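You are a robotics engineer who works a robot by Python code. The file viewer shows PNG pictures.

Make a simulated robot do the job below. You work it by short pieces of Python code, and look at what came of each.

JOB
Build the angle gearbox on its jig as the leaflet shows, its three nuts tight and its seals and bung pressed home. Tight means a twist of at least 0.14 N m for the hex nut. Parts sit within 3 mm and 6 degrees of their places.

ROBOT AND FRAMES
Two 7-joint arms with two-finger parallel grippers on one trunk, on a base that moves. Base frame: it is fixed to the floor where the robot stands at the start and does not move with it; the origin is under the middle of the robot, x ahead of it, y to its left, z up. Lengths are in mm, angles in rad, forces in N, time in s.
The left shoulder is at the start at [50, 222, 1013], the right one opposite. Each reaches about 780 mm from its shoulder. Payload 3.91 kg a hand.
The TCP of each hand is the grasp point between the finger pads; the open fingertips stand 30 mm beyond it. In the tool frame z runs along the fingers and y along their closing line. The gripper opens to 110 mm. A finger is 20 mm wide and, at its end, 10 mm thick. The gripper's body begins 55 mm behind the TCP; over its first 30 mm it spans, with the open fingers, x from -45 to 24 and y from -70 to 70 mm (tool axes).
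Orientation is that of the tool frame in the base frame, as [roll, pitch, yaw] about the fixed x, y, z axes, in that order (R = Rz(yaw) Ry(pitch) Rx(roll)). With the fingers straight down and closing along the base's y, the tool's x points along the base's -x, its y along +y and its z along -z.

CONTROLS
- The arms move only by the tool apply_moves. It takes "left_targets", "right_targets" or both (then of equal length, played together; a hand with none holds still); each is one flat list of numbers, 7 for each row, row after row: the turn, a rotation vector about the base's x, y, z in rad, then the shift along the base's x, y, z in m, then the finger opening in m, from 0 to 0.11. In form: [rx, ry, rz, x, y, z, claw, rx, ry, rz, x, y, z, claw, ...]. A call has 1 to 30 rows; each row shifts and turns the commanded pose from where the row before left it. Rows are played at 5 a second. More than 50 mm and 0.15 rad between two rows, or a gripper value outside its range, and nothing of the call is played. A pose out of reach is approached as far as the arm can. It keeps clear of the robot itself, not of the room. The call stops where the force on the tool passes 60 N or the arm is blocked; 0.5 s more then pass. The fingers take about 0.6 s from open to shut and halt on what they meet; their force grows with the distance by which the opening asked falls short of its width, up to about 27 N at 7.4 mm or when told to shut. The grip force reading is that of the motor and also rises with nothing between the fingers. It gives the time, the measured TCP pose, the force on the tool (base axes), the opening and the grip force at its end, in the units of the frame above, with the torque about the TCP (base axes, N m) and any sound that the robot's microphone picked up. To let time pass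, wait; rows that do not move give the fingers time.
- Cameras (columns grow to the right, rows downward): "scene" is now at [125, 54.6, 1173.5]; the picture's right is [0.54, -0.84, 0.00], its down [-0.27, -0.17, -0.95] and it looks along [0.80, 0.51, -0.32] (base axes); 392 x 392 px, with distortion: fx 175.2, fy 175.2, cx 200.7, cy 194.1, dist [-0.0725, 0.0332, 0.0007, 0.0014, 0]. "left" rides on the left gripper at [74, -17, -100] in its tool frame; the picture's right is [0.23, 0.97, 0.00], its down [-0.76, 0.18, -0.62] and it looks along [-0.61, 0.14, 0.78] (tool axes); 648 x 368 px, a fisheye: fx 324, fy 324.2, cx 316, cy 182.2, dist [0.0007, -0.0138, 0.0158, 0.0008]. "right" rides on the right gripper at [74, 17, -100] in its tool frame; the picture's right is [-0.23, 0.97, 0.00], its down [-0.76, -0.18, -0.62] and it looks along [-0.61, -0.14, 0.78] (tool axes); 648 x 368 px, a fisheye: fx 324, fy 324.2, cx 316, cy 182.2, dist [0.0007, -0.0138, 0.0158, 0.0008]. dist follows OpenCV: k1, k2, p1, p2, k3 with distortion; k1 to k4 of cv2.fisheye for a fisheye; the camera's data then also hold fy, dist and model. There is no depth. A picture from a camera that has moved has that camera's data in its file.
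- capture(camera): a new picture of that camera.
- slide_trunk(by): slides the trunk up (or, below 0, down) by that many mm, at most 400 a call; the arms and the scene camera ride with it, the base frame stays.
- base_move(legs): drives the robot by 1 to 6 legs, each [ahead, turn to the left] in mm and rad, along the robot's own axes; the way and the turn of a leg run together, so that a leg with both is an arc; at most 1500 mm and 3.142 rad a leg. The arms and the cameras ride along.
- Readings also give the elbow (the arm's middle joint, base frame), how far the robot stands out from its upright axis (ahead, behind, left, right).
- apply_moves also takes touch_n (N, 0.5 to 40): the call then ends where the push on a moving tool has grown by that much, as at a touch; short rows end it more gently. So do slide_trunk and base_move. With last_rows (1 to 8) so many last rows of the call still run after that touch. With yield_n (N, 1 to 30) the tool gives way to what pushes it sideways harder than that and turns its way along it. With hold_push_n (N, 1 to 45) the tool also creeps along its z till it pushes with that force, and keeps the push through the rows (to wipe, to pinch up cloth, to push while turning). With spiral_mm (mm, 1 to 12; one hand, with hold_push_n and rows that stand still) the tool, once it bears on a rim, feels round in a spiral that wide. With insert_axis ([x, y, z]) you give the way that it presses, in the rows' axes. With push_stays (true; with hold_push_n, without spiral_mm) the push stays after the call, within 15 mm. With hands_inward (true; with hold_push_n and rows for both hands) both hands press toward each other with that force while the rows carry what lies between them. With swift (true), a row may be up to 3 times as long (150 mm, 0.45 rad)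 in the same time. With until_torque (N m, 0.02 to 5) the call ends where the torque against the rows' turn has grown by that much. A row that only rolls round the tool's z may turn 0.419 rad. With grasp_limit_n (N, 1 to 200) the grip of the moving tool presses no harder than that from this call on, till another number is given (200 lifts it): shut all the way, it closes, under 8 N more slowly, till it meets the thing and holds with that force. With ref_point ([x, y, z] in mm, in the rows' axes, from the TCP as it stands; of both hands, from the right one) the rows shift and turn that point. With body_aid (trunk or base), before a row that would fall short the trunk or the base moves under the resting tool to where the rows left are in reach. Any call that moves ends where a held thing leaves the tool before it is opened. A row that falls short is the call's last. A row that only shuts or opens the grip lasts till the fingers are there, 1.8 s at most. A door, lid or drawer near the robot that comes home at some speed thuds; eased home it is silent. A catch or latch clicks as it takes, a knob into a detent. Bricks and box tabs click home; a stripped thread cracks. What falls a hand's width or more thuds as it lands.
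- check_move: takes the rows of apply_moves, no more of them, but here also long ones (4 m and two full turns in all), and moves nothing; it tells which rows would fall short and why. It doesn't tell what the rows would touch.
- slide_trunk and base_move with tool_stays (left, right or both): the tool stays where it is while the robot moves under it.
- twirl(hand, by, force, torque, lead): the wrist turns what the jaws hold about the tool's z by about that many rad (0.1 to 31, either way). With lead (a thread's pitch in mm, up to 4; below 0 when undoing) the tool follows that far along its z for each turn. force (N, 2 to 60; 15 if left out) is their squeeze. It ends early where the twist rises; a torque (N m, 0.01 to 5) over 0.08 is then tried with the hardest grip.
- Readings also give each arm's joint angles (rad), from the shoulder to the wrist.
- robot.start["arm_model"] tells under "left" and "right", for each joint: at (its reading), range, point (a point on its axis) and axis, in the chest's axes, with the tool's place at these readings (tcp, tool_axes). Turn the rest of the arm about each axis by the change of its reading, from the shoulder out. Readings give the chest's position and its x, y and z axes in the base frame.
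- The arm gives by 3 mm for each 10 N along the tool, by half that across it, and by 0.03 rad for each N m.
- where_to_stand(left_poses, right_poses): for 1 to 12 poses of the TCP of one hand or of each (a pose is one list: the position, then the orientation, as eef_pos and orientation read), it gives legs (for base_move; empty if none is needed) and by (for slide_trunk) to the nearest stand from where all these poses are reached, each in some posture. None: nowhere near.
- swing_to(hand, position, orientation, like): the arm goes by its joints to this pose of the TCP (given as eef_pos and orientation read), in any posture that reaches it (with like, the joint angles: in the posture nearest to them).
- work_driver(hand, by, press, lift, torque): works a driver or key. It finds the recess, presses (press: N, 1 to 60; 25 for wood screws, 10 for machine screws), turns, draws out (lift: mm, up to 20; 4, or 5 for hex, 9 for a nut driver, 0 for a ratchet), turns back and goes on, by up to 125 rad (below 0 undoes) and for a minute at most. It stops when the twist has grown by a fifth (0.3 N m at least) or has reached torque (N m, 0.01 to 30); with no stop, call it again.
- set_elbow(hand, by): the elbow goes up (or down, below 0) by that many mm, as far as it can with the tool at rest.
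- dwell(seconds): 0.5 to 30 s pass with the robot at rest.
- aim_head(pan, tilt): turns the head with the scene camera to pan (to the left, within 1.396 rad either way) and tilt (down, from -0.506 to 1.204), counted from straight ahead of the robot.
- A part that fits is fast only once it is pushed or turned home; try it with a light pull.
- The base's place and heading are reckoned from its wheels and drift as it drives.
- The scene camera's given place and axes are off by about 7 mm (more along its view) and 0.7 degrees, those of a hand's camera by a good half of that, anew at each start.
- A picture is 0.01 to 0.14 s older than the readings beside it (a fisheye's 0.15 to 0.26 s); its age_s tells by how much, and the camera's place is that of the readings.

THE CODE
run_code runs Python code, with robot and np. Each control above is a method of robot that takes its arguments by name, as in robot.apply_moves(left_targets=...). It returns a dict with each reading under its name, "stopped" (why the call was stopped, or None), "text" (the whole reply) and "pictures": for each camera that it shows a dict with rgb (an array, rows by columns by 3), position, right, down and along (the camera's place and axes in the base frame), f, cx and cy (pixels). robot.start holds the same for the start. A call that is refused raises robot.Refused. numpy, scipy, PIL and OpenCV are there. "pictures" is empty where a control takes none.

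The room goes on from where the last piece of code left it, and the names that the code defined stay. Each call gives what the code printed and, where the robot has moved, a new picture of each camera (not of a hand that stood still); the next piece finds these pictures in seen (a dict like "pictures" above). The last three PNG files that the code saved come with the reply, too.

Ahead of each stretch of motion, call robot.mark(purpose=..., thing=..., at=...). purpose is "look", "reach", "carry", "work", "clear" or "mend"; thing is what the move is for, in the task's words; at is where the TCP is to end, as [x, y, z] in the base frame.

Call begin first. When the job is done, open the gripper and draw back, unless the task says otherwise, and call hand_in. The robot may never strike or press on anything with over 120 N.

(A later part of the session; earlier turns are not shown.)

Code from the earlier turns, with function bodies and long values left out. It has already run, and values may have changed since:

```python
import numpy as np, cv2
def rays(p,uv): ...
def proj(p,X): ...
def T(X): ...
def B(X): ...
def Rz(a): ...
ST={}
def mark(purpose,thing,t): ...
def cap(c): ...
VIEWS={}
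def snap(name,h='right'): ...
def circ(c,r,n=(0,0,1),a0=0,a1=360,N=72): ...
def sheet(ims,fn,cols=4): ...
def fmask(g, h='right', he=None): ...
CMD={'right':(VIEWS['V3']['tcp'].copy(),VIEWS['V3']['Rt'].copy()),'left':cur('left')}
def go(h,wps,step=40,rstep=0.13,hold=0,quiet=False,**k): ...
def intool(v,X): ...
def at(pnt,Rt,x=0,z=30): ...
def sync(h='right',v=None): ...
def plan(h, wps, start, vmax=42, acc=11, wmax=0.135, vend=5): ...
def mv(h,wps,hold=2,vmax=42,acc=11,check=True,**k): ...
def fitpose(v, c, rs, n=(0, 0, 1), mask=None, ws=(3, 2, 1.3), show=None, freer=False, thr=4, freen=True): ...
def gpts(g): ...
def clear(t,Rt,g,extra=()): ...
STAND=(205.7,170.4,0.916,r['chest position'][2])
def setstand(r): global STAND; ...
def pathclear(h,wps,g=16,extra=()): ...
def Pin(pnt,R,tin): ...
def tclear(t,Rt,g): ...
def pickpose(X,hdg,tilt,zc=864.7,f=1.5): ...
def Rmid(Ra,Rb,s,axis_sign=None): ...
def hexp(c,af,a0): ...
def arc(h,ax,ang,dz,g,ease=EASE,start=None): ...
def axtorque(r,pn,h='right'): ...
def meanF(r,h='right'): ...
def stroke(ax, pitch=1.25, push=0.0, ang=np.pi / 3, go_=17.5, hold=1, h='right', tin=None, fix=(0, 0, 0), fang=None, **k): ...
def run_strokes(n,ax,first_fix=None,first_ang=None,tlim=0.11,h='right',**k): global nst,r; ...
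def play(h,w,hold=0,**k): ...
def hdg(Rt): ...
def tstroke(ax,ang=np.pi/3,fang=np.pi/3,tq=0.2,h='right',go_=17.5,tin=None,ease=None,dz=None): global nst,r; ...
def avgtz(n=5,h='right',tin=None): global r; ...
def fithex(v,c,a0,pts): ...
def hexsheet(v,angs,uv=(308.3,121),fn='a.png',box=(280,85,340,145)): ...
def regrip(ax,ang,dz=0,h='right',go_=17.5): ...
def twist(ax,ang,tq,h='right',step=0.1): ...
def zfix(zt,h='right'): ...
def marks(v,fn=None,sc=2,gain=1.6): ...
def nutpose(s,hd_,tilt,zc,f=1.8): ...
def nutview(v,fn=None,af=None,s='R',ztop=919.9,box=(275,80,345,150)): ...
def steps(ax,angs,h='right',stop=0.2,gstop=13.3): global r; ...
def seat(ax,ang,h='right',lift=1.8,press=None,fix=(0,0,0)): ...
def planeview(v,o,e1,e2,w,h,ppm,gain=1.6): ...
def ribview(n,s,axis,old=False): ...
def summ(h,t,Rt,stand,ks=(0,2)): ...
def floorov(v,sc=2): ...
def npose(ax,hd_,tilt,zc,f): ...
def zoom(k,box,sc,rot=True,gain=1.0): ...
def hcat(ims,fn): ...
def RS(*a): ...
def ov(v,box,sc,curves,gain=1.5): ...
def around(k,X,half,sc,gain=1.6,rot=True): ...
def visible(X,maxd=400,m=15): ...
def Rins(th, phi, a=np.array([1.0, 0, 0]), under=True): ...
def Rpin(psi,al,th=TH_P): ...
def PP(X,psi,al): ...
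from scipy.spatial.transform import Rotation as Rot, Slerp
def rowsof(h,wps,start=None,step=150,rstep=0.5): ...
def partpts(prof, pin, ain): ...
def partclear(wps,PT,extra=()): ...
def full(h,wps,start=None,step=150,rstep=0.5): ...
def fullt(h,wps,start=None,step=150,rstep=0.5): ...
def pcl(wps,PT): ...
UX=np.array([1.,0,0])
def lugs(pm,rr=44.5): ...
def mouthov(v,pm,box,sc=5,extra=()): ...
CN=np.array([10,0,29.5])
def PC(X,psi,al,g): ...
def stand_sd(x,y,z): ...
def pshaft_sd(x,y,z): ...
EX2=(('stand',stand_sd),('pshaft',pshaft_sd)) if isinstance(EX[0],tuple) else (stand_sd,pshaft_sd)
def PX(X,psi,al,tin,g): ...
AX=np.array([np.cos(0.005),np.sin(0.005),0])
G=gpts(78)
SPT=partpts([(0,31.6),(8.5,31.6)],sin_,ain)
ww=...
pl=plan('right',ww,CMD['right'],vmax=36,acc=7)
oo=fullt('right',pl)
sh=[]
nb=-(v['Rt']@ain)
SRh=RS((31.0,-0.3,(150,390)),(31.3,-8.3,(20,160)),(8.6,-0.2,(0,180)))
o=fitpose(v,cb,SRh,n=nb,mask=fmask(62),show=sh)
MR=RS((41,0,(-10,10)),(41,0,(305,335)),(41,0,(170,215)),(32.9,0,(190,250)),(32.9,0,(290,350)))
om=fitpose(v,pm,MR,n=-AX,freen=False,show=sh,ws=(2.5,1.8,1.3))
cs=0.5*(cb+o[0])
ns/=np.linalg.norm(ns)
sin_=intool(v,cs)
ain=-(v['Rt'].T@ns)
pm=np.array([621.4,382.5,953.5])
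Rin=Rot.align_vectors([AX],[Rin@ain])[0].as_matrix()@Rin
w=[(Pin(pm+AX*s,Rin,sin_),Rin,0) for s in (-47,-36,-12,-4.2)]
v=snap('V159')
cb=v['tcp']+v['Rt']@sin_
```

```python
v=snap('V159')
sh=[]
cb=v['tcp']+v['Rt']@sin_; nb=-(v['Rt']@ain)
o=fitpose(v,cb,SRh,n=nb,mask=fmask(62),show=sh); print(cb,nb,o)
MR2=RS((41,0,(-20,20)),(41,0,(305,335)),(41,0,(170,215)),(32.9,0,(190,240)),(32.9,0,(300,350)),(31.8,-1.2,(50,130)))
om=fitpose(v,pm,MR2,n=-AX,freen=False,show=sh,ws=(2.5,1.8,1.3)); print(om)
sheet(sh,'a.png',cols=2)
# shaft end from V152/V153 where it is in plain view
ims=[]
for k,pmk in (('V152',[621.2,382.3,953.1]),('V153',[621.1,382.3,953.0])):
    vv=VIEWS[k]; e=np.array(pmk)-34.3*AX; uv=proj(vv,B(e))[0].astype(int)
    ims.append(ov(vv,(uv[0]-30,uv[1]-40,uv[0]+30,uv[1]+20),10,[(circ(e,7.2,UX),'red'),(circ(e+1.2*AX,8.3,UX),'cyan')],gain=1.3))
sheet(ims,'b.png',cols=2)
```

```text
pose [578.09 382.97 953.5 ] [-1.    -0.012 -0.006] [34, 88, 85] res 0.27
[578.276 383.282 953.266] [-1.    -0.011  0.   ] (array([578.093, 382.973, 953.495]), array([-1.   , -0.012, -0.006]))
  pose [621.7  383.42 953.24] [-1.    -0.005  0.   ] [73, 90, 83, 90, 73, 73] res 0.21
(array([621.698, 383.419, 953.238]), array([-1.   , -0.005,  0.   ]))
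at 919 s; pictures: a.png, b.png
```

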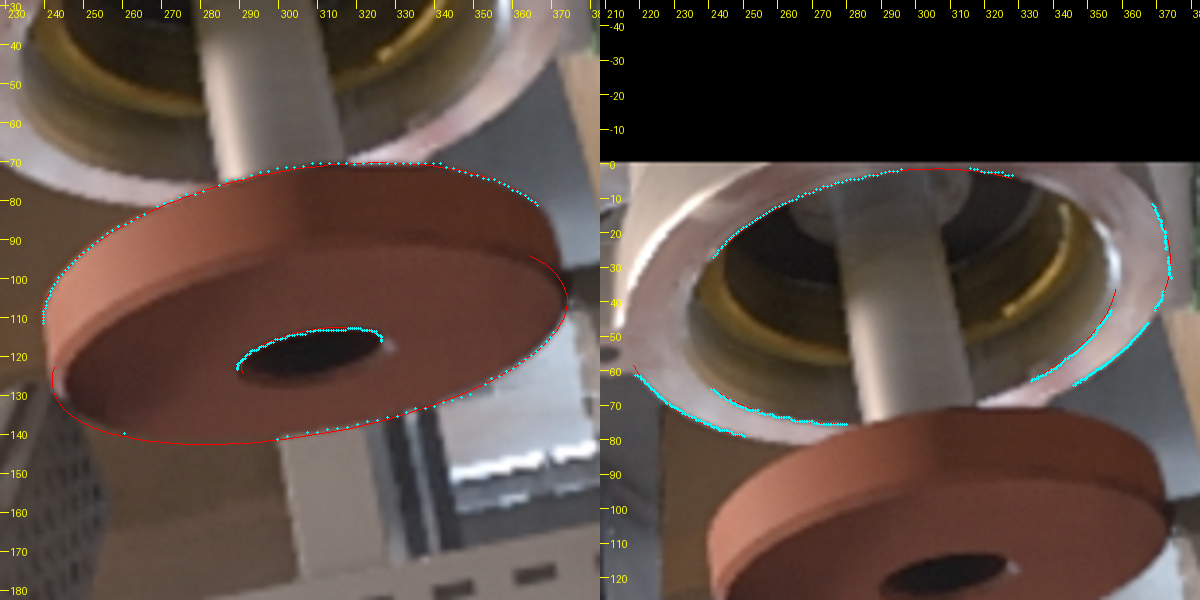

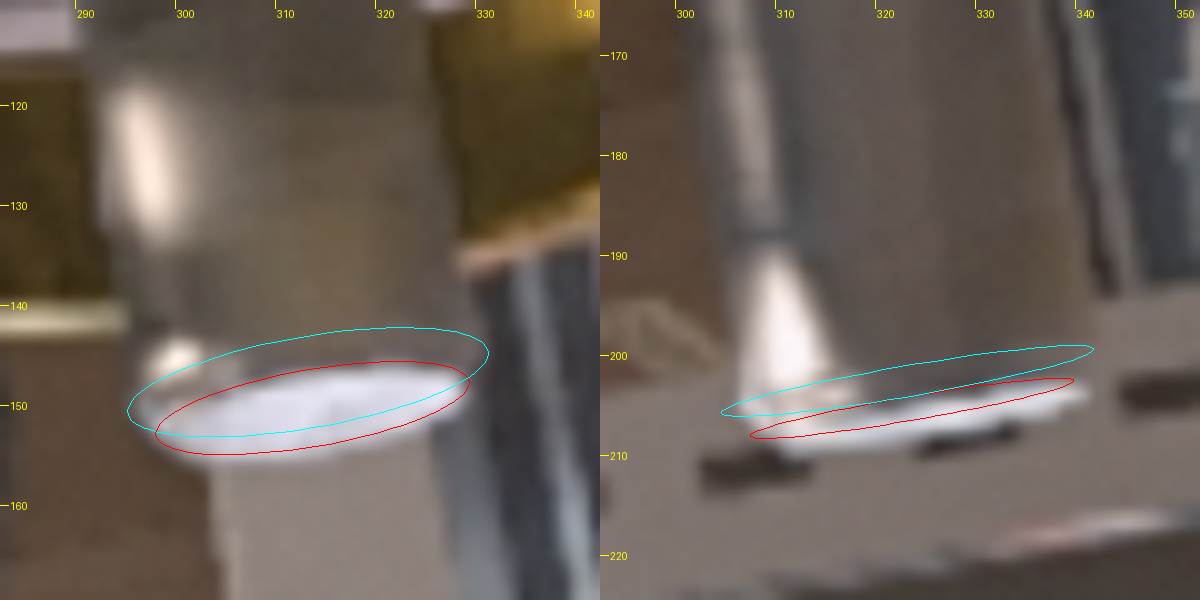

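```python
sync('right',v); t0,R0=CMD['right']
r=go('right',[(t0+AX*3+[0,-0.3,0],R0,0)],step=1.0,hold=4)
v=snap('V160'); cb=v['tcp']+v['Rt']@sin_; print(cb,meanF(r))
o=fitpose(v,cb,SRh,n=nb,mask=fmask(62)); om=fitpose(v,[621.7,383,953.3],MR2,n=-AX,freen=False,ws=(2.5,1.8,1.3)); print(o[0]-om[0])
```

```text
[920.9] right pos [555.3 366.  953.5] z [ 0.735  0.678 -0.012] y [-0.011 -0.006 -1.   ] F [-0.4 -1.7 -2.4] Tq [-0.01  0.02 -0.03] gap 61.0 grip 27.1 stop None
   q [0.173, 0.675, -1.241, 2.131, -1.192, -1.443, 0.04] elbow [575.  -3. 987.] right_mean force: [-0.58, -1.95, -1.37] | right joints allow a turn about the tool's z of: [2.967, -3.316]
   meas-cmd [-1.6 -2.5  0.1] [-1. -1. -1.]
[579.802 381.245 953.221] [-1.249 -1.606 -1.37 ]
  pose [579.74 381.08 953.47] [-1.    -0.009 -0.005] [34, 85, 78] res 0.24
  pose [620.87 382.11 953.22] [-1.    -0.005  0.   ] [90, 90, 85, 82, 79, 90] res 0.20
[-41.129  -1.025   0.249]
at 921 s; pictures: scene
```

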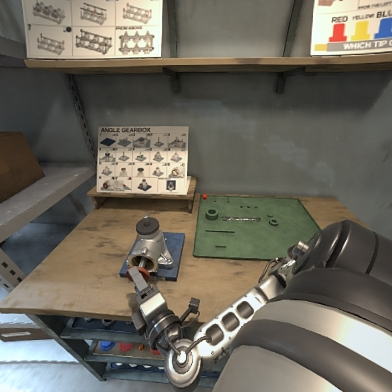

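```python
t0,R0=CMD['right']
d=(-4.2)-(-41.1)
w=[(t0+AX*1.0+[0,-1.6,-0.4],R0,0),(t0+AX*(d-1.6)+[0,-1.2,-0.4],R0,0)]
r=go('right',w,step=3.5,hold=2,touch_n=5)
v=snap('V161'); cb=v['tcp']+v['Rt']@sin_; print(cb,cb-pm)
ov(v,(190,0,420,200),5,[(circ(pm,33,UX),'red'),(circ(pm,41,UX),'yellow'),(circ(cb,31,UX),'cyan')],gain=1.8).save('a.png')
```

```text
[923.7] right pos [591.5 366.4 953. ] z [ 0.739  0.673 -0.01 ] y [-0.01  -0.005 -1.   ] F [-0.6  0.1 -1. ] Tq [-0.01 -0.02 -0.01] gap 61.0 grip 27.1 stop None
   q [0.195, 0.754, -1.187, 2.119, -1.129, -1.382, 0.101] elbow [ 592.   -8. 1000.] right_mean force: [-0.56, -0.33, -0.41] | right joints allow a turn about the tool's z of: [3.142, -3.491]
   meas-cmd [-0.7 -1.1  0. ] [ 1. -2. -7.]
[616.122 381.402 952.529] [-5.278 -1.098 -0.971]
at 924 s; pictures: scene, right, a.png
```

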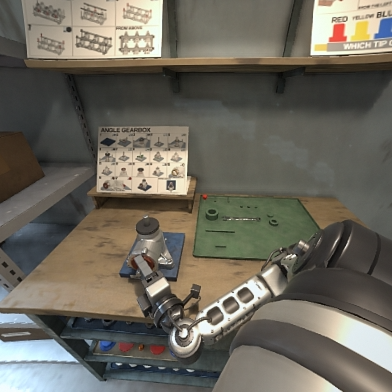

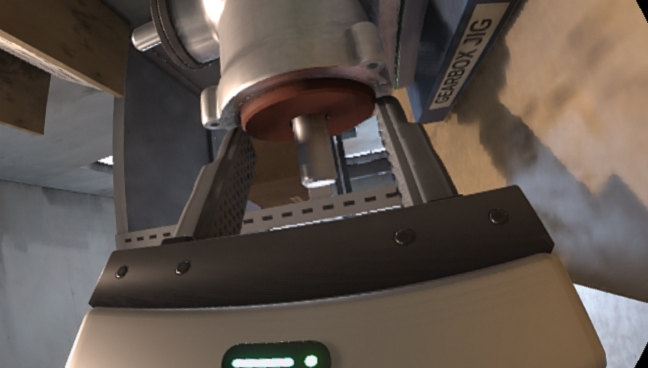

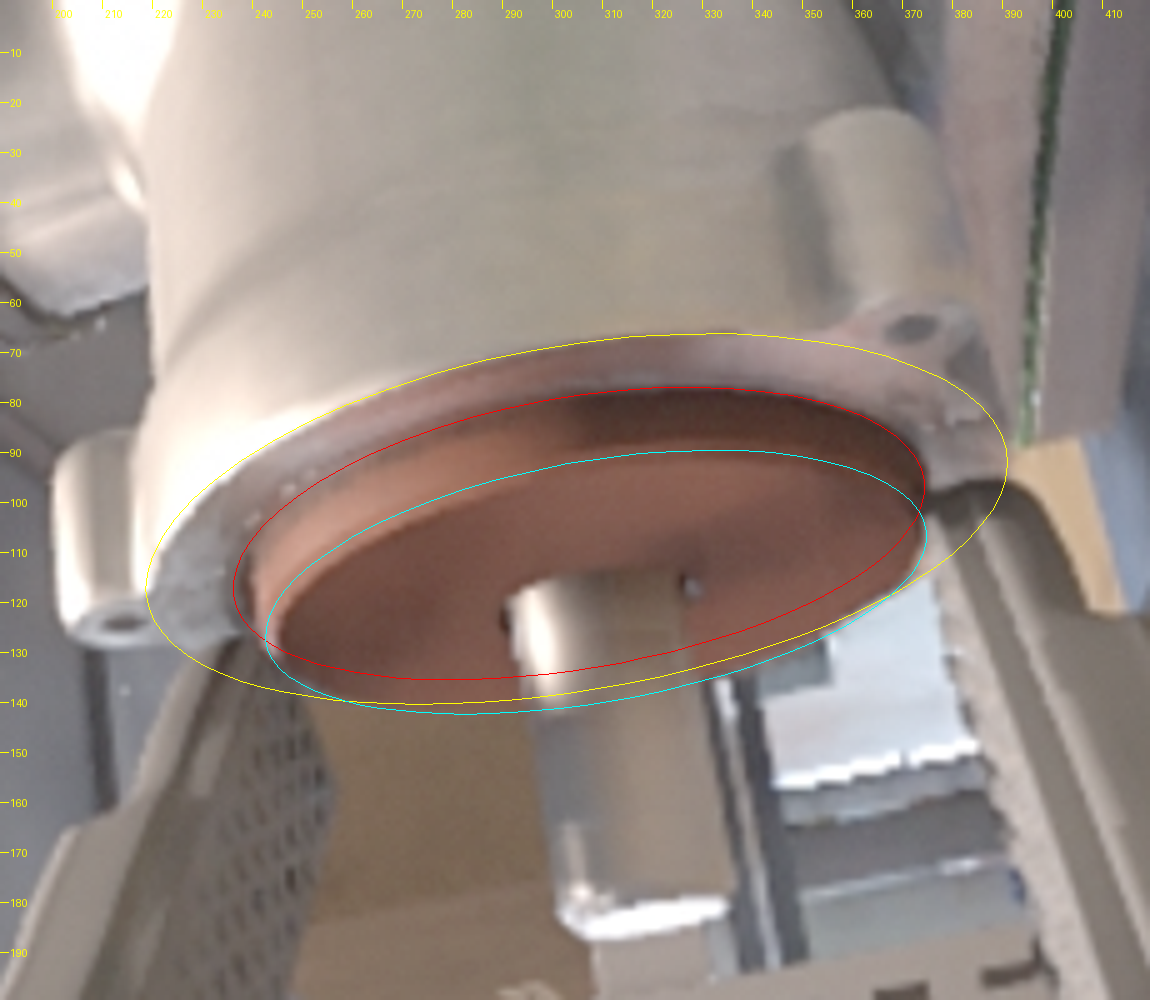

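```python
sync('right',v); t0,R0=CMD['right']
cn=t0+R0@CN; print(cn,cb)
dv=cb[1]-cn[1]
back=(cn[0]-cb[0])+3.0
tb=t0-AX*back+[0,dv,0.3]
mark('work','red-brown seal',tb+AX*12)
r=go('right',[(t0,R0,67)],hold=0,quiet=True)
r=go('right',[(t0-AX*back*0.6+[0,dv/2,0],R0,67),(tb,R0,67),(tb,R0,32)],hold=1,quiet=True)
r=go('right',[(tb+AX*14,R0,32)],step=2,hold=2,touch_n=9)
v=snap('V162'); cn=v['tcp']+v['Rt']@CN; print(cn,cn-pm)
ov(v,(190,30,420,230),5,[(circ(pm,33,UX),'red'),(circ(pm,41,UX),'yellow')],gain=1.8).save('a.png')
```

```text
[620.166 379.504 952.265] [616.122 381.402 952.529]
[927.9] right pos [590.2 368.9 954. ] z [ 0.729  0.684 -0.009] y [-0.007 -0.006 -1.   ] F [-3.2  0.1 -0.6] Tq [-0.03  0.    0.  ] gap 32.0 grip 0.0 stop stopped in row 8 (right hand): the force on the tool changed by as much as was asked; the commanded pose now lies on the row's line, as far along as the tool got
   q [0.195, 0.761, -1.182, 2.121, -1.129, -1.367, 0.103] elbow [ 593.  -10. 1000.] right joints allow a turn about the tool's z of: [3.142, -3.665] | heard: snap | stopped in row 8 (right hand): the force on the tool changed by as much as was asked; the commanded pose now lies on the row's line, as far along as the tool got
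   meas-cmd [0. 0. 0.] [0. 0. 0.]
[619.944 382.166 953.52 ] [-1.456 -0.334  0.02 ]
at 928 s; pictures: scene, right, a.png
```

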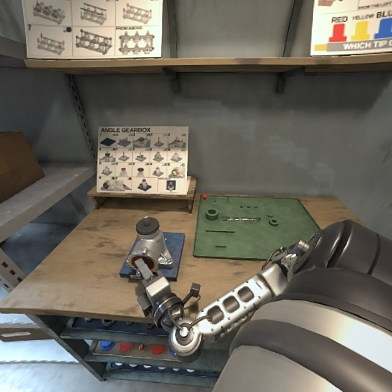

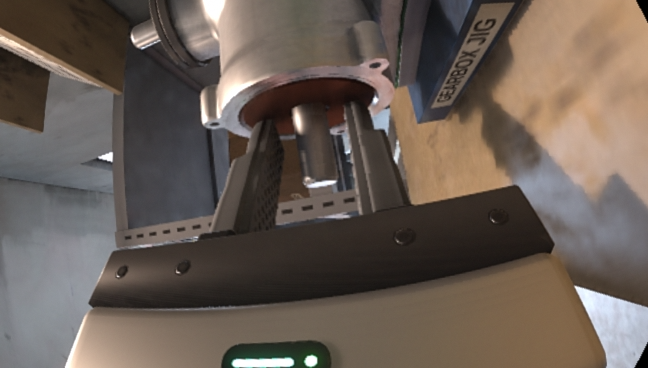

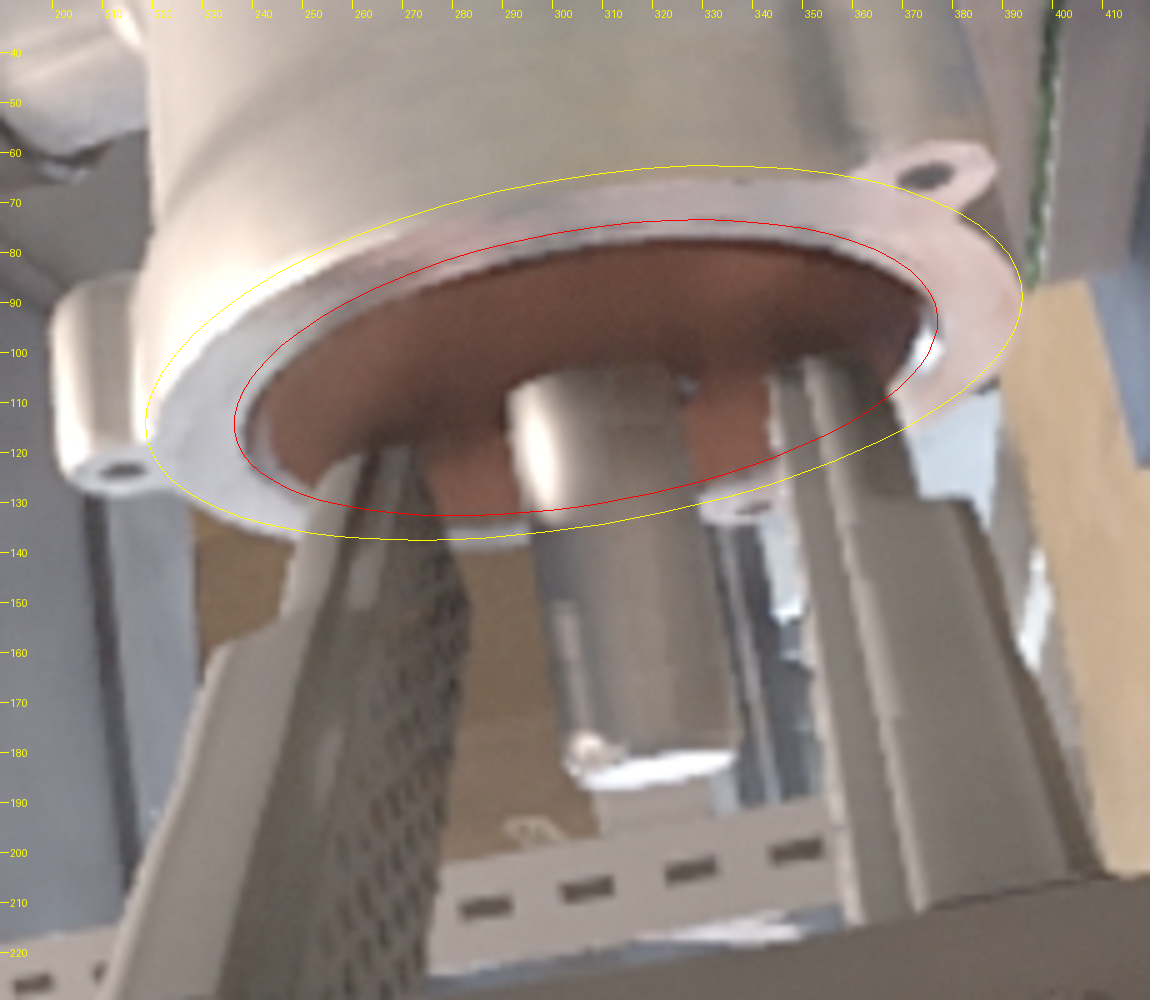

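```python
BS=np.array([752.,383,953])
vs=[(d,k) for d,k in visible(BS,300,m=0) if k[0]=='V' and int(k[1:].rstrip('b'))>=55]; print(vs)
sheet([around(k,BS,50,400) for k in ('V71','V73','V107','V108','V112','V109','V113','V84','V96','V114','V55','V137')],'a.png',cols=4)
```

```text
[(138, 'V110'), (139, 'V109'), (139, 'V111'), (139, 'V73'), (141, 'V113'), (148, 'V72'), (150, 'V71'), (165, 'V108'), (173, 'V107'), (174, 'V127'), (175, 'V126'), (177, 'V124'), (181, 'V125'), (187, 'V123'), (187, 'V66'), (190, 'V121'), (193, 'V65'), (195, 'V64'), (196, 'V85'), (196, 'V86'), (199, 'V84'), (201, 'V96'), (204, 'V55'), (207, 'V102'), (219, 'V83'), (223, 'V132'), (225, 'V137'), (226, 'V138'), (230, 'V133'), (231, 'V67'), (269, 'V136'), (278, 'V122')]
at 928 s; pictures: a.png
```

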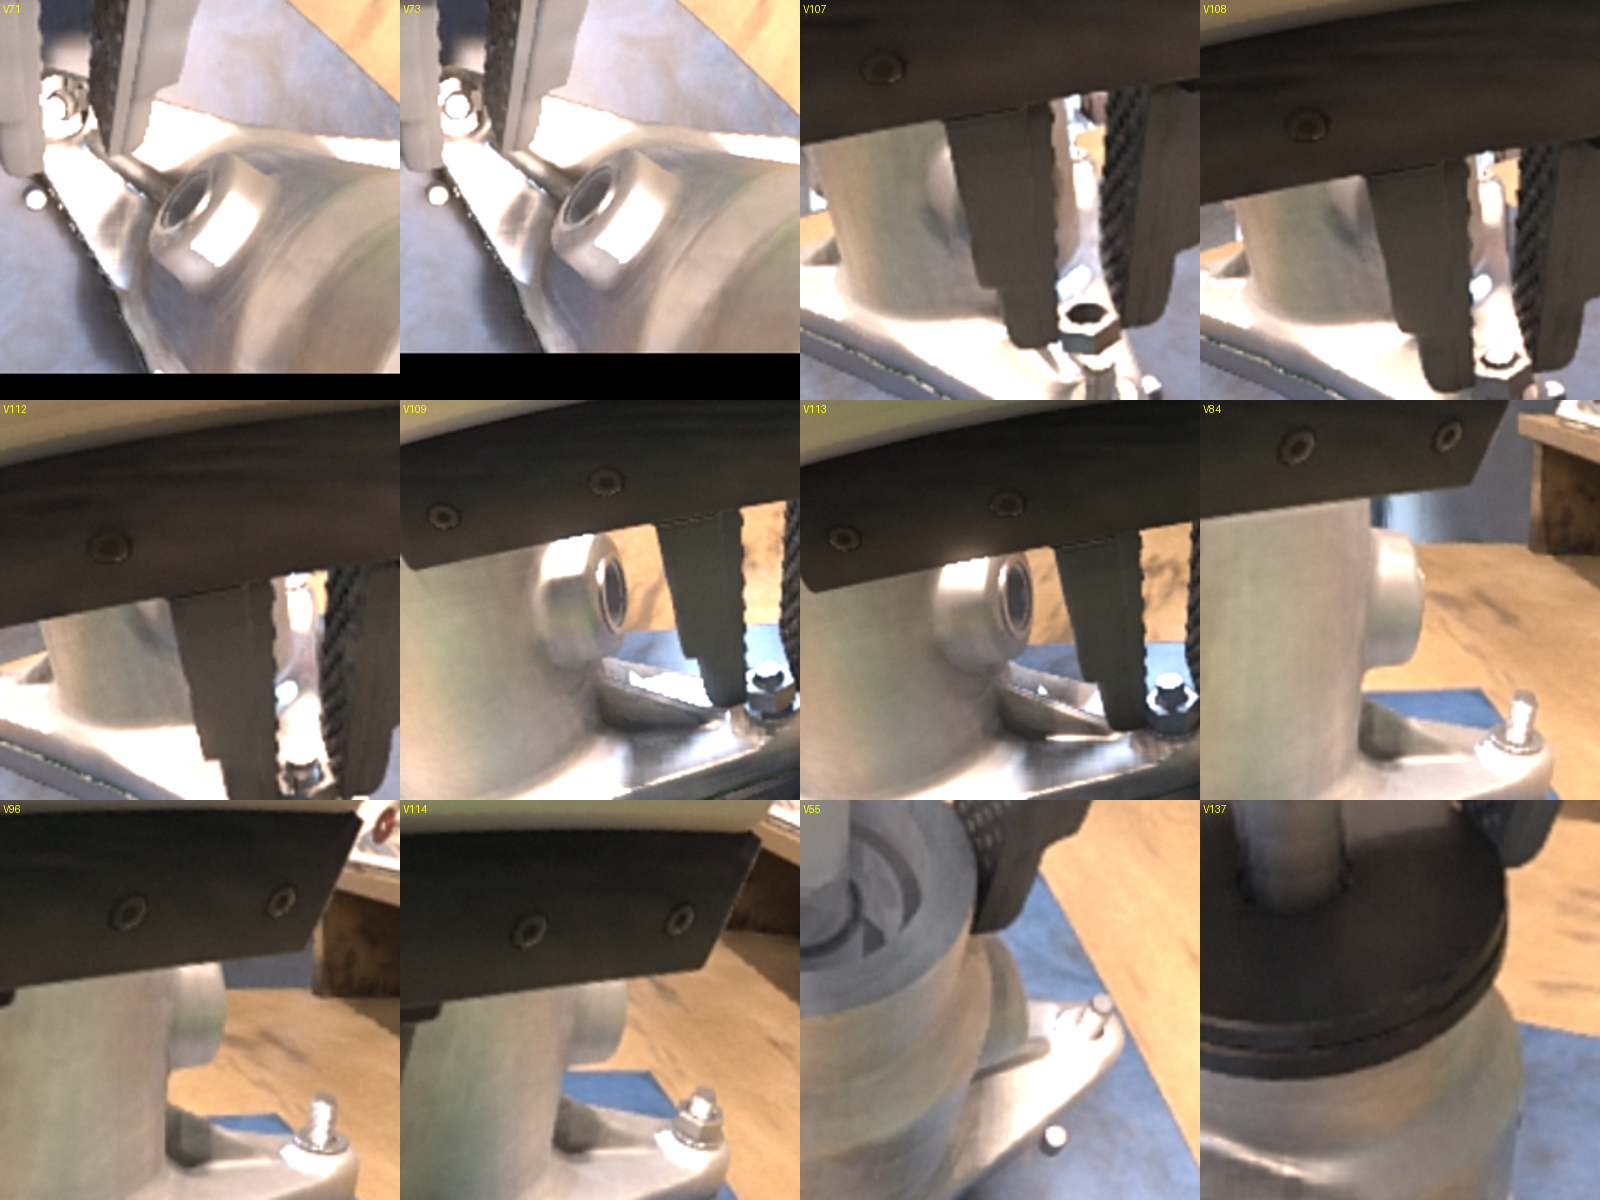

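```python
def gridcrop(k,X,half,sc,gain=1.2):
    vv=VIEWS[k]; uv=proj(vv,B(np.array(X,float)))[0].astype(int)
    return ov(vv,(uv[0]-half,uv[1]-half,uv[0]+half,uv[1]+half),sc,[],gain=gain)
sheet([gridcrop(k,[757,383,953],35,9) for k in ('V71','V73','V109','V113')],'a.png',cols=2)
BG=np.array([1093,222.5,875])
sheet([gridcrop(k,BG,28,11,1.4) for k in ('V156','V147','V148','V149')],'b.png',cols=2)
```

```text
at 928 s; pictures: a.png, b.png
```

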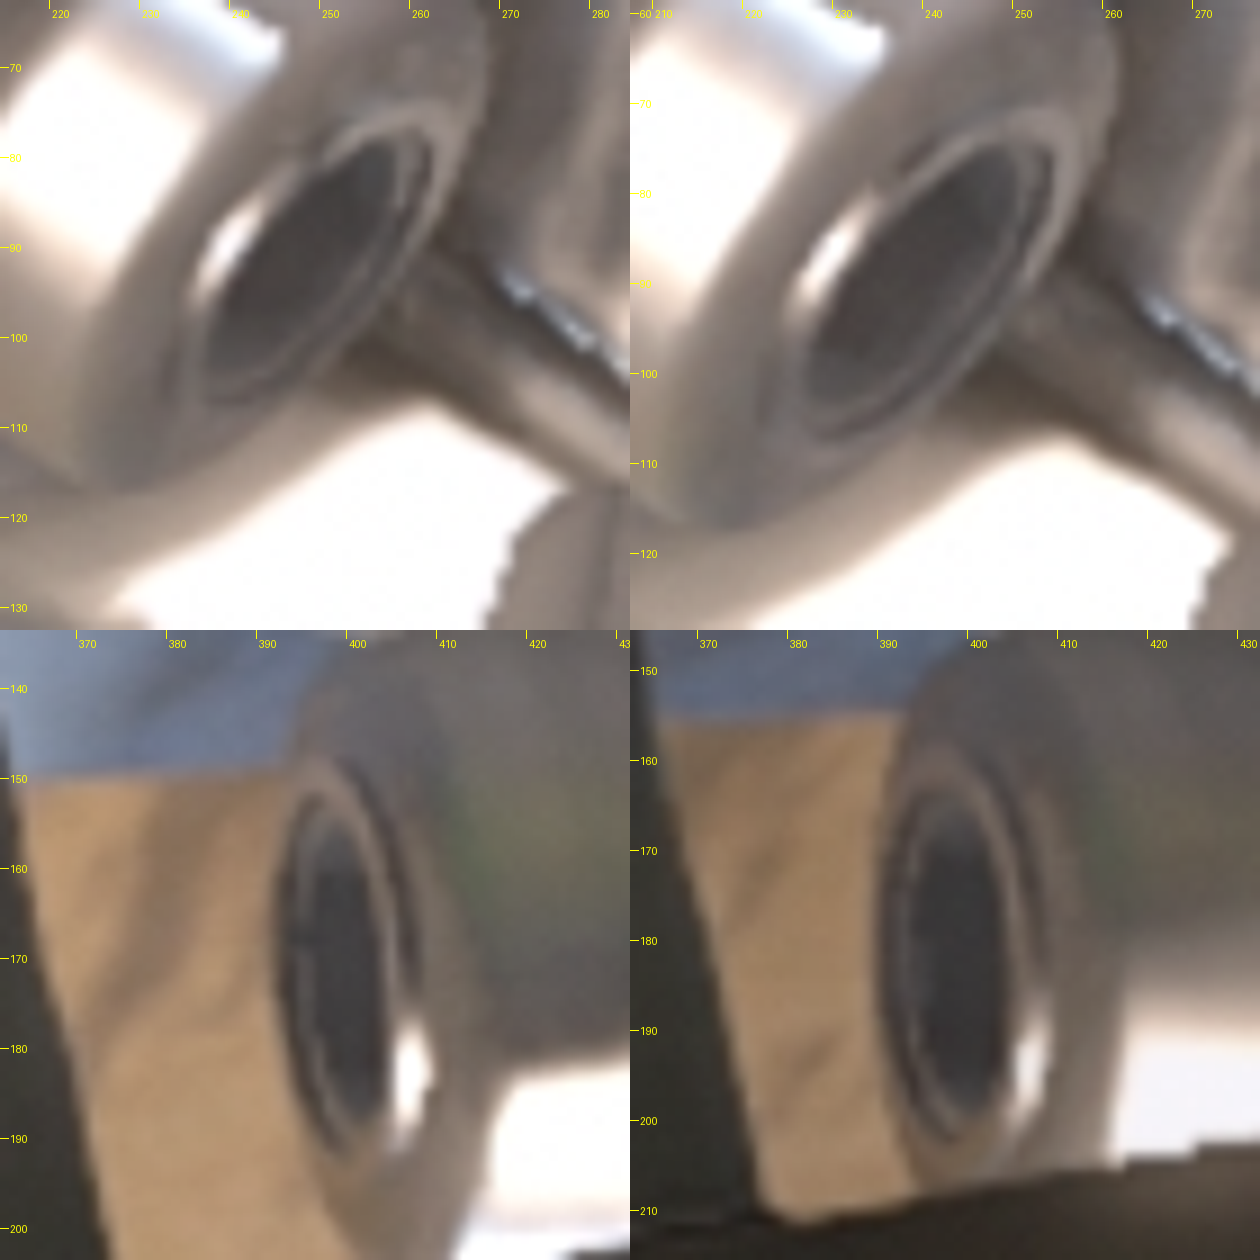

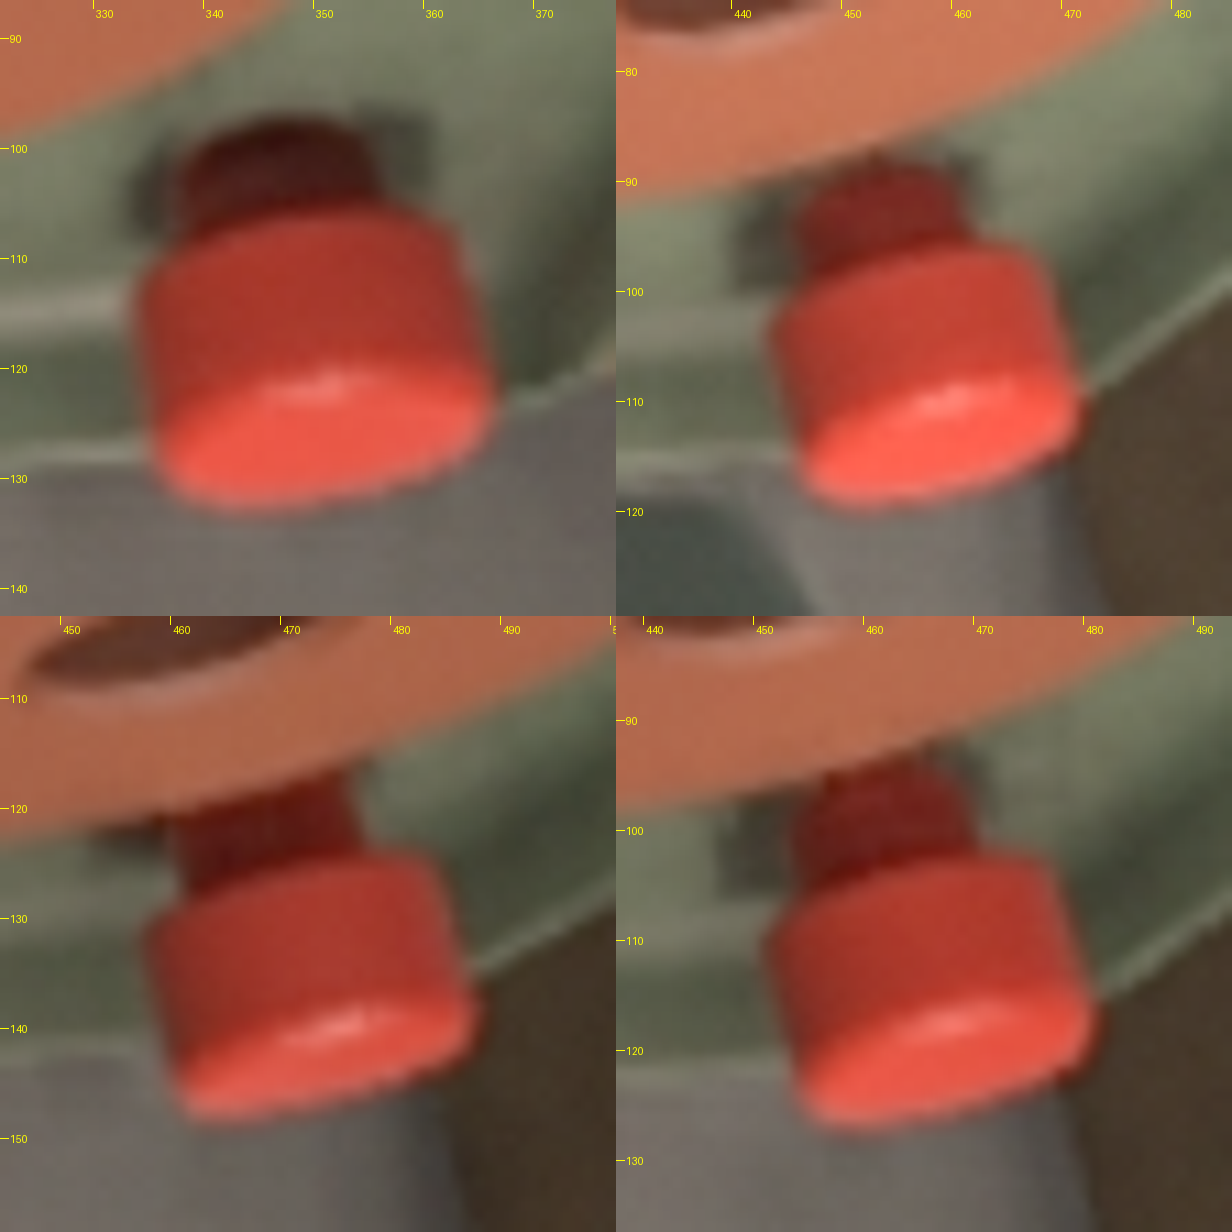

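```python
def tri2(obs):
    A=np.zeros((3,3)); b=np.zeros(3); L=[]
    for k,uv in obs:
        vv=VIEWS[k]; p=T(np.array(vv['position'])); d=T(rays(vv,np.array([uv],float))[0]); d/=np.linalg.norm(d)
        M=np.eye(3)-np.outer(d,d); A+=M; b+=M@p; L.append((p,M))
    X=np.linalg.solve(A,b); print(np.round(X,1),[round(float(np.linalg.norm(M@(X-p))),1) for p,M in L]); return X
H=tri2([('V71',(248.5,91.5)),('V73',(239.7,91.3)),('V109',(399,171)),('V113',(398,182))])
G_=tri2([('V156',(351,126.5)),('V147',(459,113.5)),('V148',(474,142.5)),('V149',(467,121.3))])
ims=[]
for k in ('V73','V113'):
    vv=VIEWS[k]; uv=proj(vv,B(H))[0].astype(int)
    ims.append(ov(vv,(uv[0]-45,uv[1]-45,uv[0]+45,uv[1]+45),6,[(circ(H,8.3,UX),'red'),(circ(H-1.5*UX,6.8,UX),'cyan'),(circ(H-4*UX,16,UX),'yellow')],gain=1.2))
for k in ('V156','V147'):
    vv=VIEWS[k]; uv=proj(vv,B(G_-[0,0,9]))[0].astype(int)
    ims.append(ov(vv,(uv[0]-27,uv[1]-27,uv[0]+27,uv[1]+27),10,[(circ(G_-[0,0,0.7],10.3),'yellow'),(circ(G_-[0,0,11],10.3),'yellow'),(circ(G_-[0,0,19],6.3),'cyan')],gain=1.2))
sheet(ims,'a.png',cols=2)
r=dict(ST); setstand(r)
for cz in (1228,1150):
  st=STAND[:3]+(cz,)
  for under in (True,False):
    for th in (0.5,0.75,0.95,1.15,1.35):
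        o=[]
        for phi in (0,-30,-60,-90):
            R=Rins(th,np.radians(phi),a=-UX,under=under)
            o.append('%d:'%phi+summ('right',at([775,383,953],R,0,25),R,st,ks=(0,1)))
        print(cz,under,th,' || '.join(o))
```

```text
[755.5 384.3 953.1] [1.4, 1.2, 0.4, 1.4]
[1096.3  222.2  882.9] [0.7, 0.2, 0.4, 0.7]
1228 True 0.5 0:far || -30:far || -60:far || -90:far
1228 True 0.75 0:far || -30:far || -60:far || -90:far
1228 True 0.95 0:far || -30:b0 psi1.0..2.8 m0.53 q4=0.8 | b1 psi0.7..2.8 m0.46 q4=0.8 || -60:b0 psi0.7..3.1 m0.55 q4=0.9 | b1 psi0.7..3.1 m0.16 q4=0.9 || -90:b0 psi0.5..3.1 m0.33 q4=0.5 | b1 psi0.5..3.1 m0.38 q4=0.5
1228 True 1.15 0:b0 psi0.7..2.3 m0.48 q4=0.8 | b1 psi0.7..2.3 m0.48 q4=0.8 || -30:b0 psi0.9..2.9 m0.75 q4=1.2 | b1 psi0.9..2.9 m0.67 q4=1.2 || -60:b0 psi1.4..3.1 m0.78 q4=1.2 | b1 psi0.8..3.1 m0.31 q4=1.2 || -90:b0 psi0.6..3.1 m0.59 q4=0.9 | b1 psi0.6..2.3 m0.62 q4=0.9
1228 True 1.35 0:b0 psi0.8..2.4 m0.61 q4=1.1 | b1 psi0.8..2.4 m0.61 q4=1.1 || -30:b0 psi0.9..3.0 m0.96 q4=1.4 | b1 psi0.9..3.0 m0.87 q4=1.4 || -60:b0 psi1.3..2.8 m1.00 q4=1.5 | b1 psi0.9..2.8 m0.45 q4=1.5 || -90:b0 psi0.6..2.6 m0.78 q4=1.2 | b1 psi0.6..2.1 m0.76 q4=1.2
1228 False 0.5 0:far || -30:far || -60:far || -90:far
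1228 False 0.75 0:far || -30:far || -60:far || -90:far
1228 False 0.95 0:far || -30:b0 psi1.0..2.8 m0.46 q4=0.8 | b1 psi0.7..2.8 m0.61 q4=0.8 || -60:b0 psi0.7..3.1 m0.16 q4=0.9 | b1 psi0.7..3.1 m0.70 q4=0.9 || -90:b0 psi0.5..3.1 m0.33 q4=0.5 | b1 psi0.5..3.1 m0.38 q4=0.5
1228 False 1.15 0:b0 psi0.7..2.3 m0.48 q4=0.8 | b1 psi0.7..2.3 m0.48 q4=0.8 || -30:b0 psi0.9..2.9 m0.67 q4=1.2 | b1 psi0.9..2.9 m0.84 q4=1.2 || -60:b0 psi1.6..3.1 m0.31 q4=1.2 | b1 psi0.8..3.1 m1.04 q4=1.2 || -90:b0 psi0.6..2.3 m0.38 q4=0.9 | b1 psi0.6..3.1 m0.77 q4=0.9
1228 False 1.35 0:b0 psi0.8..2.4 m0.61 q4=1.1 | b1 psi0.8..2.4 m0.61 q4=1.1 || -30:b0 psi0.9..3.0 m0.87 q4=1.4 | b1 psi0.9..3.0 m0.99 q4=1.4 || -60:b0 psi1.5..2.8 m0.45 q4=1.5 | b1 psi0.9..2.8 m1.06 q4=1.5 || -90:b0 psi0.6..2.1 m0.48 q4=1.2 | b1 psi0.6..2.6 m1.07 q4=1.2
1150 True 0.5 0:far || -30:far || -60:far || -90:far
1150 True 0.75 0:far || -30:b0 psi1.2..2.0 m0.18 q4=0.5 | b1 psi0.7..2.0 m0.22 q4=0.5 || -60:b0 psi0.7..2.6 m0.29 q4=0.7 | b1 psi1.8..2.6 m0.15 q4=0.7 || -90:b0 psi0.5..2.5 m0.14 q4=0.4 | b1 psi0.5..2.5 m0.16 q4=0.4
1150 True 0.95 0:b0 psi0.7..1.5 m0.14 q4=0.4 | b1 psi0.7..1.5 m0.15 q4=0.4 || -30:b0 psi1.0..2.5 m0.47 q4=0.9 | b1 psi0.8..2.5 m0.50 q4=0.9 || -60:b0 psi1.4..2.7 m0.55 q4=1.0 | b1 psi1.5..2.7 m0.35 q4=1.0 || -90:b0 psi0.7..2.3 m0.44 q4=0.9 | b1 psi0.7..1.9 m0.44 q4=0.9
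1150 True 1.15 0:b0 psi0.8..2.0 m0.39 q4=0.8 | b1 psi0.8..2.0 m0.39 q4=0.8 || -30:b0 psi1.0..2.7 m0.68 q4=1.2 | b1 psi1.0..2.7 m0.70 q4=1.2 || -60:b0 psi1.4..2.4 m0.76 q4=1.3 | b1 psi1.4..2.4 m0.49 q4=1.3 || -90:b0 psi0.8..2.1 m0.34 q4=1.2 | b1 psi0.8..1.8 m0.51 q4=1.2
1150 True 1.35 0:b0 psi0.8..2.1 m0.50 q4=1.1 | b1 psi0.8..2.1 m0.50 q4=1.1 || -30:b0 psi1.0..2.7 m0.85 q4=1.5 | b1 psi1.0..2.7 m0.88 q4=1.5 || -60:b0 psi1.3..2.3 m0.94 q4=1.6 | b1 psi1.3..2.3 m0.63 q4=1.6 || -90:b0 psi0.9..2.0 m0.41 q4=1.4 | b1 psi0.9..1.8 m0.66 q4=1.4
1150 False 0.5 0:far || -30:far || -60:far || -90:far
1150 False 0.75 0:far || -30:b0 psi1.2..2.0 m0.18 q4=0.5 | b1 psi0.7..2.0 m0.22 q4=0.5 || -60:b0 psi1.8..2.6 m0.15 q4=0.7 | b1 psi0.7..2.6 m0.35 q4=0.7 || -90:b0 psi0.5..2.5 m0.14 q4=0.4 | b1 psi0.5..2.5 m0.16 q4=0.4
1150 False 0.95 0:b0 psi0.7..1.5 m0.14 q4=0.4 | b1 psi0.7..1.5 m0.15 q4=0.4 || -30:b0 psi1.0..2.5 m0.47 q4=0.9 | b1 psi0.8..2.5 m0.54 q4=0.9 || -60:b0 psi1.5..2.7 m0.35 q4=1.0 | b1 psi0.9..2.7 m0.72 q4=1.0 || -90:b0 psi0.7..1.9 m0.28 q4=0.9 | b1 psi0.7..2.3 m0.57 q4=0.9
1150 False 1.15 0:b0 psi0.8..2.0 m0.39 q4=0.8 | b1 psi0.8..2.0 m0.39 q4=0.8 || -30:b0 psi1.0..2.7 m0.68 q4=1.2 | b1 psi1.0..2.7 m0.75 q4=1.2 || -60:b0 psi1.4..2.4 m0.49 q4=1.3 | b1 psi1.0..2.4 m1.01 q4=1.3 || -90:b0 psi0.8..1.8 m0.31 q4=1.2 | b1 psi0.8..2.1 m0.89 q4=1.2
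1150 False 1.35 0:b0 psi0.8..2.1 m0.50 q4=1.1 | b1 psi0.8..2.1 m0.50 q4=1.1 || -30:b0 psi1.0..2.7 m0.85 q4=1.5 | b1 psi1.0..2.7 m0.88 q4=1.5 || -60:b0 psi1.3..2.3 m0.63 q4=1.6 | b1 psi1.2..2.3 m0.94 q4=1.6 || -90:b0 psi0.9..1.8 m0.41 q4=1.4 | b1 psi0.9..2.0 m1.08 q4=1.4
at 928 s; pictures: a.png
```

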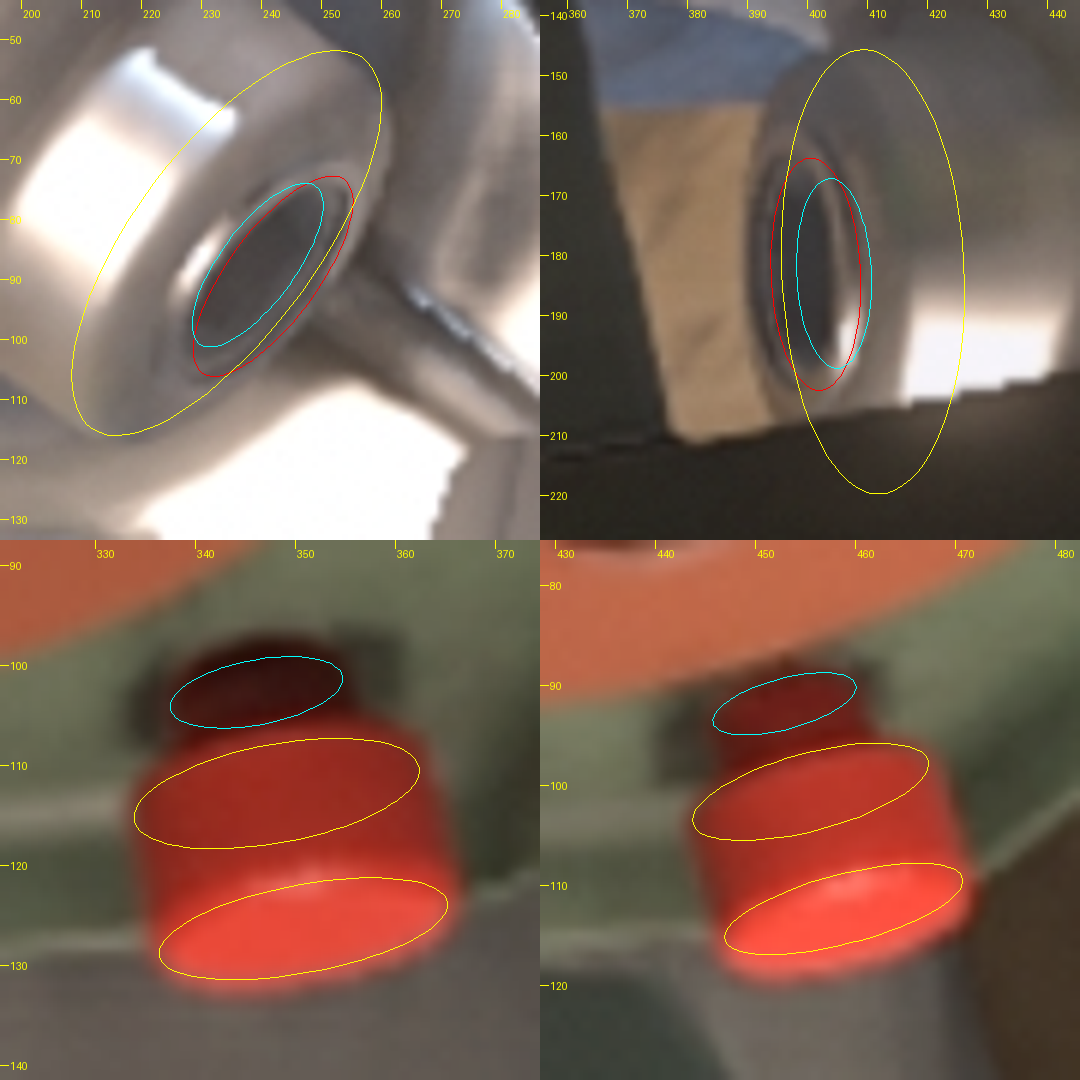

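```python
BGt=np.array([1096.3,222.2,883.5]); HB=np.array([755.8,383.0,953.2])
for cz in (STAND[3],1160,1120):
  st=STAND[:3]+(cz,)
  for th in (0.78,0.83,0.88):
    R=Rpin(12,0,th); t=Pin(BGt+[0,0,-8],R,CN); P=t+G[0]@R.T
    o=['pick '+summ('right',t,R,st,ks=(0,))+' lowz %.0f stand %.0f'%(np.sort(P[G[1]=='cam',2])[0] if (G[1]=='cam').any() else -1,np.min(stand_sd(*P.T)))]
    for phi in (-45,-60,-75):
        R=Rins(th,np.radians(phi),a=-UX)
        o.append('%d:'%phi+summ('right',Pin(HB+UX*22,R,CN),R,st,ks=(0,))+' c%.0f'%clear(Pin(HB+UX*5,R,CN),R,22)[0])
    print(cz,th,' || '.join(o))
print(set(G[1]))
```

```text
1223.9 0.78 pick b0 psi0.5..3.1 m0.26 q4=0.3 lowz 899 stand 6 || -45:far c8 || -60:far c8 || -75:far c8
1223.9 0.83 pick b0 psi0.5..3.1 m0.41 q4=0.4 lowz 891 stand -2 || -45:b0 psi1.3..3.1 m0.30 q4=0.4 c8 || -60:b0 psi0.5..3.1 m0.26 q4=0.3 c8 || -75:far c8
1223.9 0.88 pick b0 psi0.6..3.1 m0.50 q4=0.5 lowz 884 stand -9 || -45:b0 psi1.2..3.0 m0.41 q4=0.6 c8 || -60:b0 psi0.6..3.1 m0.40 q4=0.5 c8 || -75:b0 psi0.5..3.1 m0.29 q4=0.3 c8
1160 0.78 pick b0 psi0.7..3.1 m0.61 q4=0.6 lowz 899 stand 6 || -45:b0 psi1.3..2.5 m0.25 q4=0.5 c8 || -60:b0 psi0.6..2.7 m0.26 q4=0.5 c8 || -75:b0 psi0.6..2.7 m0.21 q4=0.4 c8
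1160 0.83 pick b0 psi0.7..3.1 m0.69 q4=0.7 lowz 891 stand -2 || -45:b0 psi1.3..2.6 m0.34 q4=0.6 c8 || -60:b0 psi0.7..2.8 m0.35 q4=0.7 c8 || -75:b0 psi0.6..2.9 m0.32 q4=0.6 c8
1160 0.88 pick b0 psi0.7..3.1 m0.75 q4=0.8 lowz 884 stand -9 || -45:b0 psi1.3..2.7 m0.42 q4=0.8 c8 || -60:b0 psi1.4..2.9 m0.43 q4=0.8 c8 || -75:b0 psi0.7..3.0 m0.39 q4=0.7 c8
1120 0.78 pick b0 psi0.8..3.1 m0.70 q4=0.7 lowz 899 stand 6 || -45:b0 psi1.3..2.4 m0.25 q4=0.6 c8 || -60:b0 psi1.5..2.6 m0.28 q4=0.6 c8 || -75:b0 psi0.7..2.7 m0.26 q4=0.6 c8
1120 0.83 pick b0 psi0.8..3.0 m0.77 q4=0.8 lowz 891 stand -2 || -45:b0 psi1.3..2.5 m0.32 q4=0.7 c8 || -60:b0 psi1.5..2.7 m0.36 q4=0.8 c8 || -75:b0 psi0.7..2.7 m0.34 q4=0.7 c8
1120 0.88 pick b0 psi0.8..2.6 m0.83 q4=0.9 lowz 884 stand -9 || -45:b0 psi1.3..2.6 m0.39 q4=0.8 c8 || -60:b0 psi1.5..2.8 m0.42 q4=0.9 c8 || -75:b0 psi0.8..2.5 m0.41 q4=0.8 c8
{np.str_('f3'), np.str_('body'), np.str_('f1'), np.str_('f2'), np.str_('f4'), np.str_('cam'), np.str_('wrist'), np.str_('bump')}
at 928 s; pictures: none, as the robot has not moved
```

```python
TH_B=1.02
CNt=np.array([-10,0,29.5])
def Rtop(psi,al=0,th=TH_B): return Rpin(psi,al,th)@Rz(np.pi)
def riser_sd(x,y,z): return np.maximum(np.maximum(930-x,266-y),z-965)
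def leaf_sd(x,y,z): return np.maximum(np.maximum(960+(z-960)*0.55-x,275-y),z-1230)
def cap_sd(x,y,z): return np.maximum(np.hypot(x-705,y-382.3)-34.5,np.abs(z-1017)-5.5)
EX3=EX2+(('riser',riser_sd),('leaf',leaf_sd),('cap',cap_sd))
for psi in (20,28,36):
    R=Rtop(psi); t=Pin(BGt+[0,0,-9],R,CNt); P=t+G[0]@R.T
    G2=gpts(36); P=t+G2[0]@R.T
    print(psi,summ('right',t,R,STAND,ks=(0,1)),'stand %.0f riser %.0f lowz %.0f'%(np.min(stand_sd(*P.T)),np.min(riser_sd(*P.T)),P[~np.isin(G2[1],['f1','f2','f3','f4']),2].min()))
sync('right',v); t0,R0=CMD['right']
Rk=Rtop(28); fk_=np.array([np.cos(np.radians(28)),np.sin(np.radians(28)),0])
tk=Pin(BGt+[0,0,-9],Rk,CNt)
w1=[(t0+[-9,-2,0],R0,32),(t0+[-24,-48,2],R0,32),(np.array([610,265,975.]),Rmid(R0,Rk,0.15),34),(np.array([745,215,995.]),Rmid(R0,Rk,0.5),36),(np.array([930,185,975.]),Rmid(R0,Rk,0.92),38),(tk-fk_*10+[0,0,30],Rk,38)]
pathclear('right',w1,34,EX3)
for phi in (-25,-35,-50,-65):
    Ri=Rins(TH_B,np.radians(phi),a=-UX,under=False)
    ti=Pin(HB+UX*4,Ri,CNt)
    w2=[(tk,Rk,0),(tk+[0,0,30],Rk,0),(np.array([960,215,985.]),Rmid(Rk,Ri,0.3),0),(np.array([850,310,995.]),Rmid(Rk,Ri,0.8),0),(ti+UX*32,Ri,0),(ti,Ri,0)]
    print(phi,summ('right',ti+UX*32,Ri,STAND,ks=(0,1)),clear(ti,Ri,22,EX3),str(fullt('right',w1+w2,step=110,rstep=0.35))[:200])
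```

```text
20 b0 psi0.5..3.1 m0.60 q4=0.6 | b1 psi0.5..3.1 m0.44 q4=0.6 stand 8 riser 6 lowz 888
28 b0 psi0.5..3.1 m0.50 q4=0.5 | b1 psi0.5..3.1 m0.50 q4=0.5 stand 8 riser 14 lowz 888
36 b0 psi0.4..3.1 m0.25 q4=0.3 | b1 psi0.4..3.1 m0.25 q4=0.3 stand 12 riser 15 lowz 888
clear [(2.5, 'port', 'f2'), (12.1, 'port', 'f2'), (25.5, 'lug', 'f1'), (55.0, 'port', 'f2'), (88.2, 'bench', 'f1'), (44.5, 'bench', 'f1')]
-25 b0 psi0.9..2.9 m0.45 q4=0.7 | b1 psi0.7..2.9 m0.55 q4=0.7 (np.float64(7.327480437576142), 'boss', np.str_('f1')) (18, 'every row is in reach')
-35 b0 psi1.0..3.0 m0.41 q4=0.7 | b1 psi0.7..3.0 m0.64 q4=0.7 (np.float64(7.3397983178261015), 'boss', np.str_('f1')) (18, 'every row is in reach')
-50 b0 psi1.5..3.1 m0.26 q4=0.8 | b1 psi0.7..3.1 m0.71 q4=0.8 (np.float64(7.364724225371582), 'boss', np.str_('f1')) (18, 'every row is in reach')
-65 b0 psi0.6..0.8 m0.13 q4=0.7 | b1 psi0.6..3.1 m0.67 q4=0.7 (np.float64(7.3958411612981365), 'boss', np.str_('f1')) (18, 'every row is in reach')
at 928 s; pictures: scene
```

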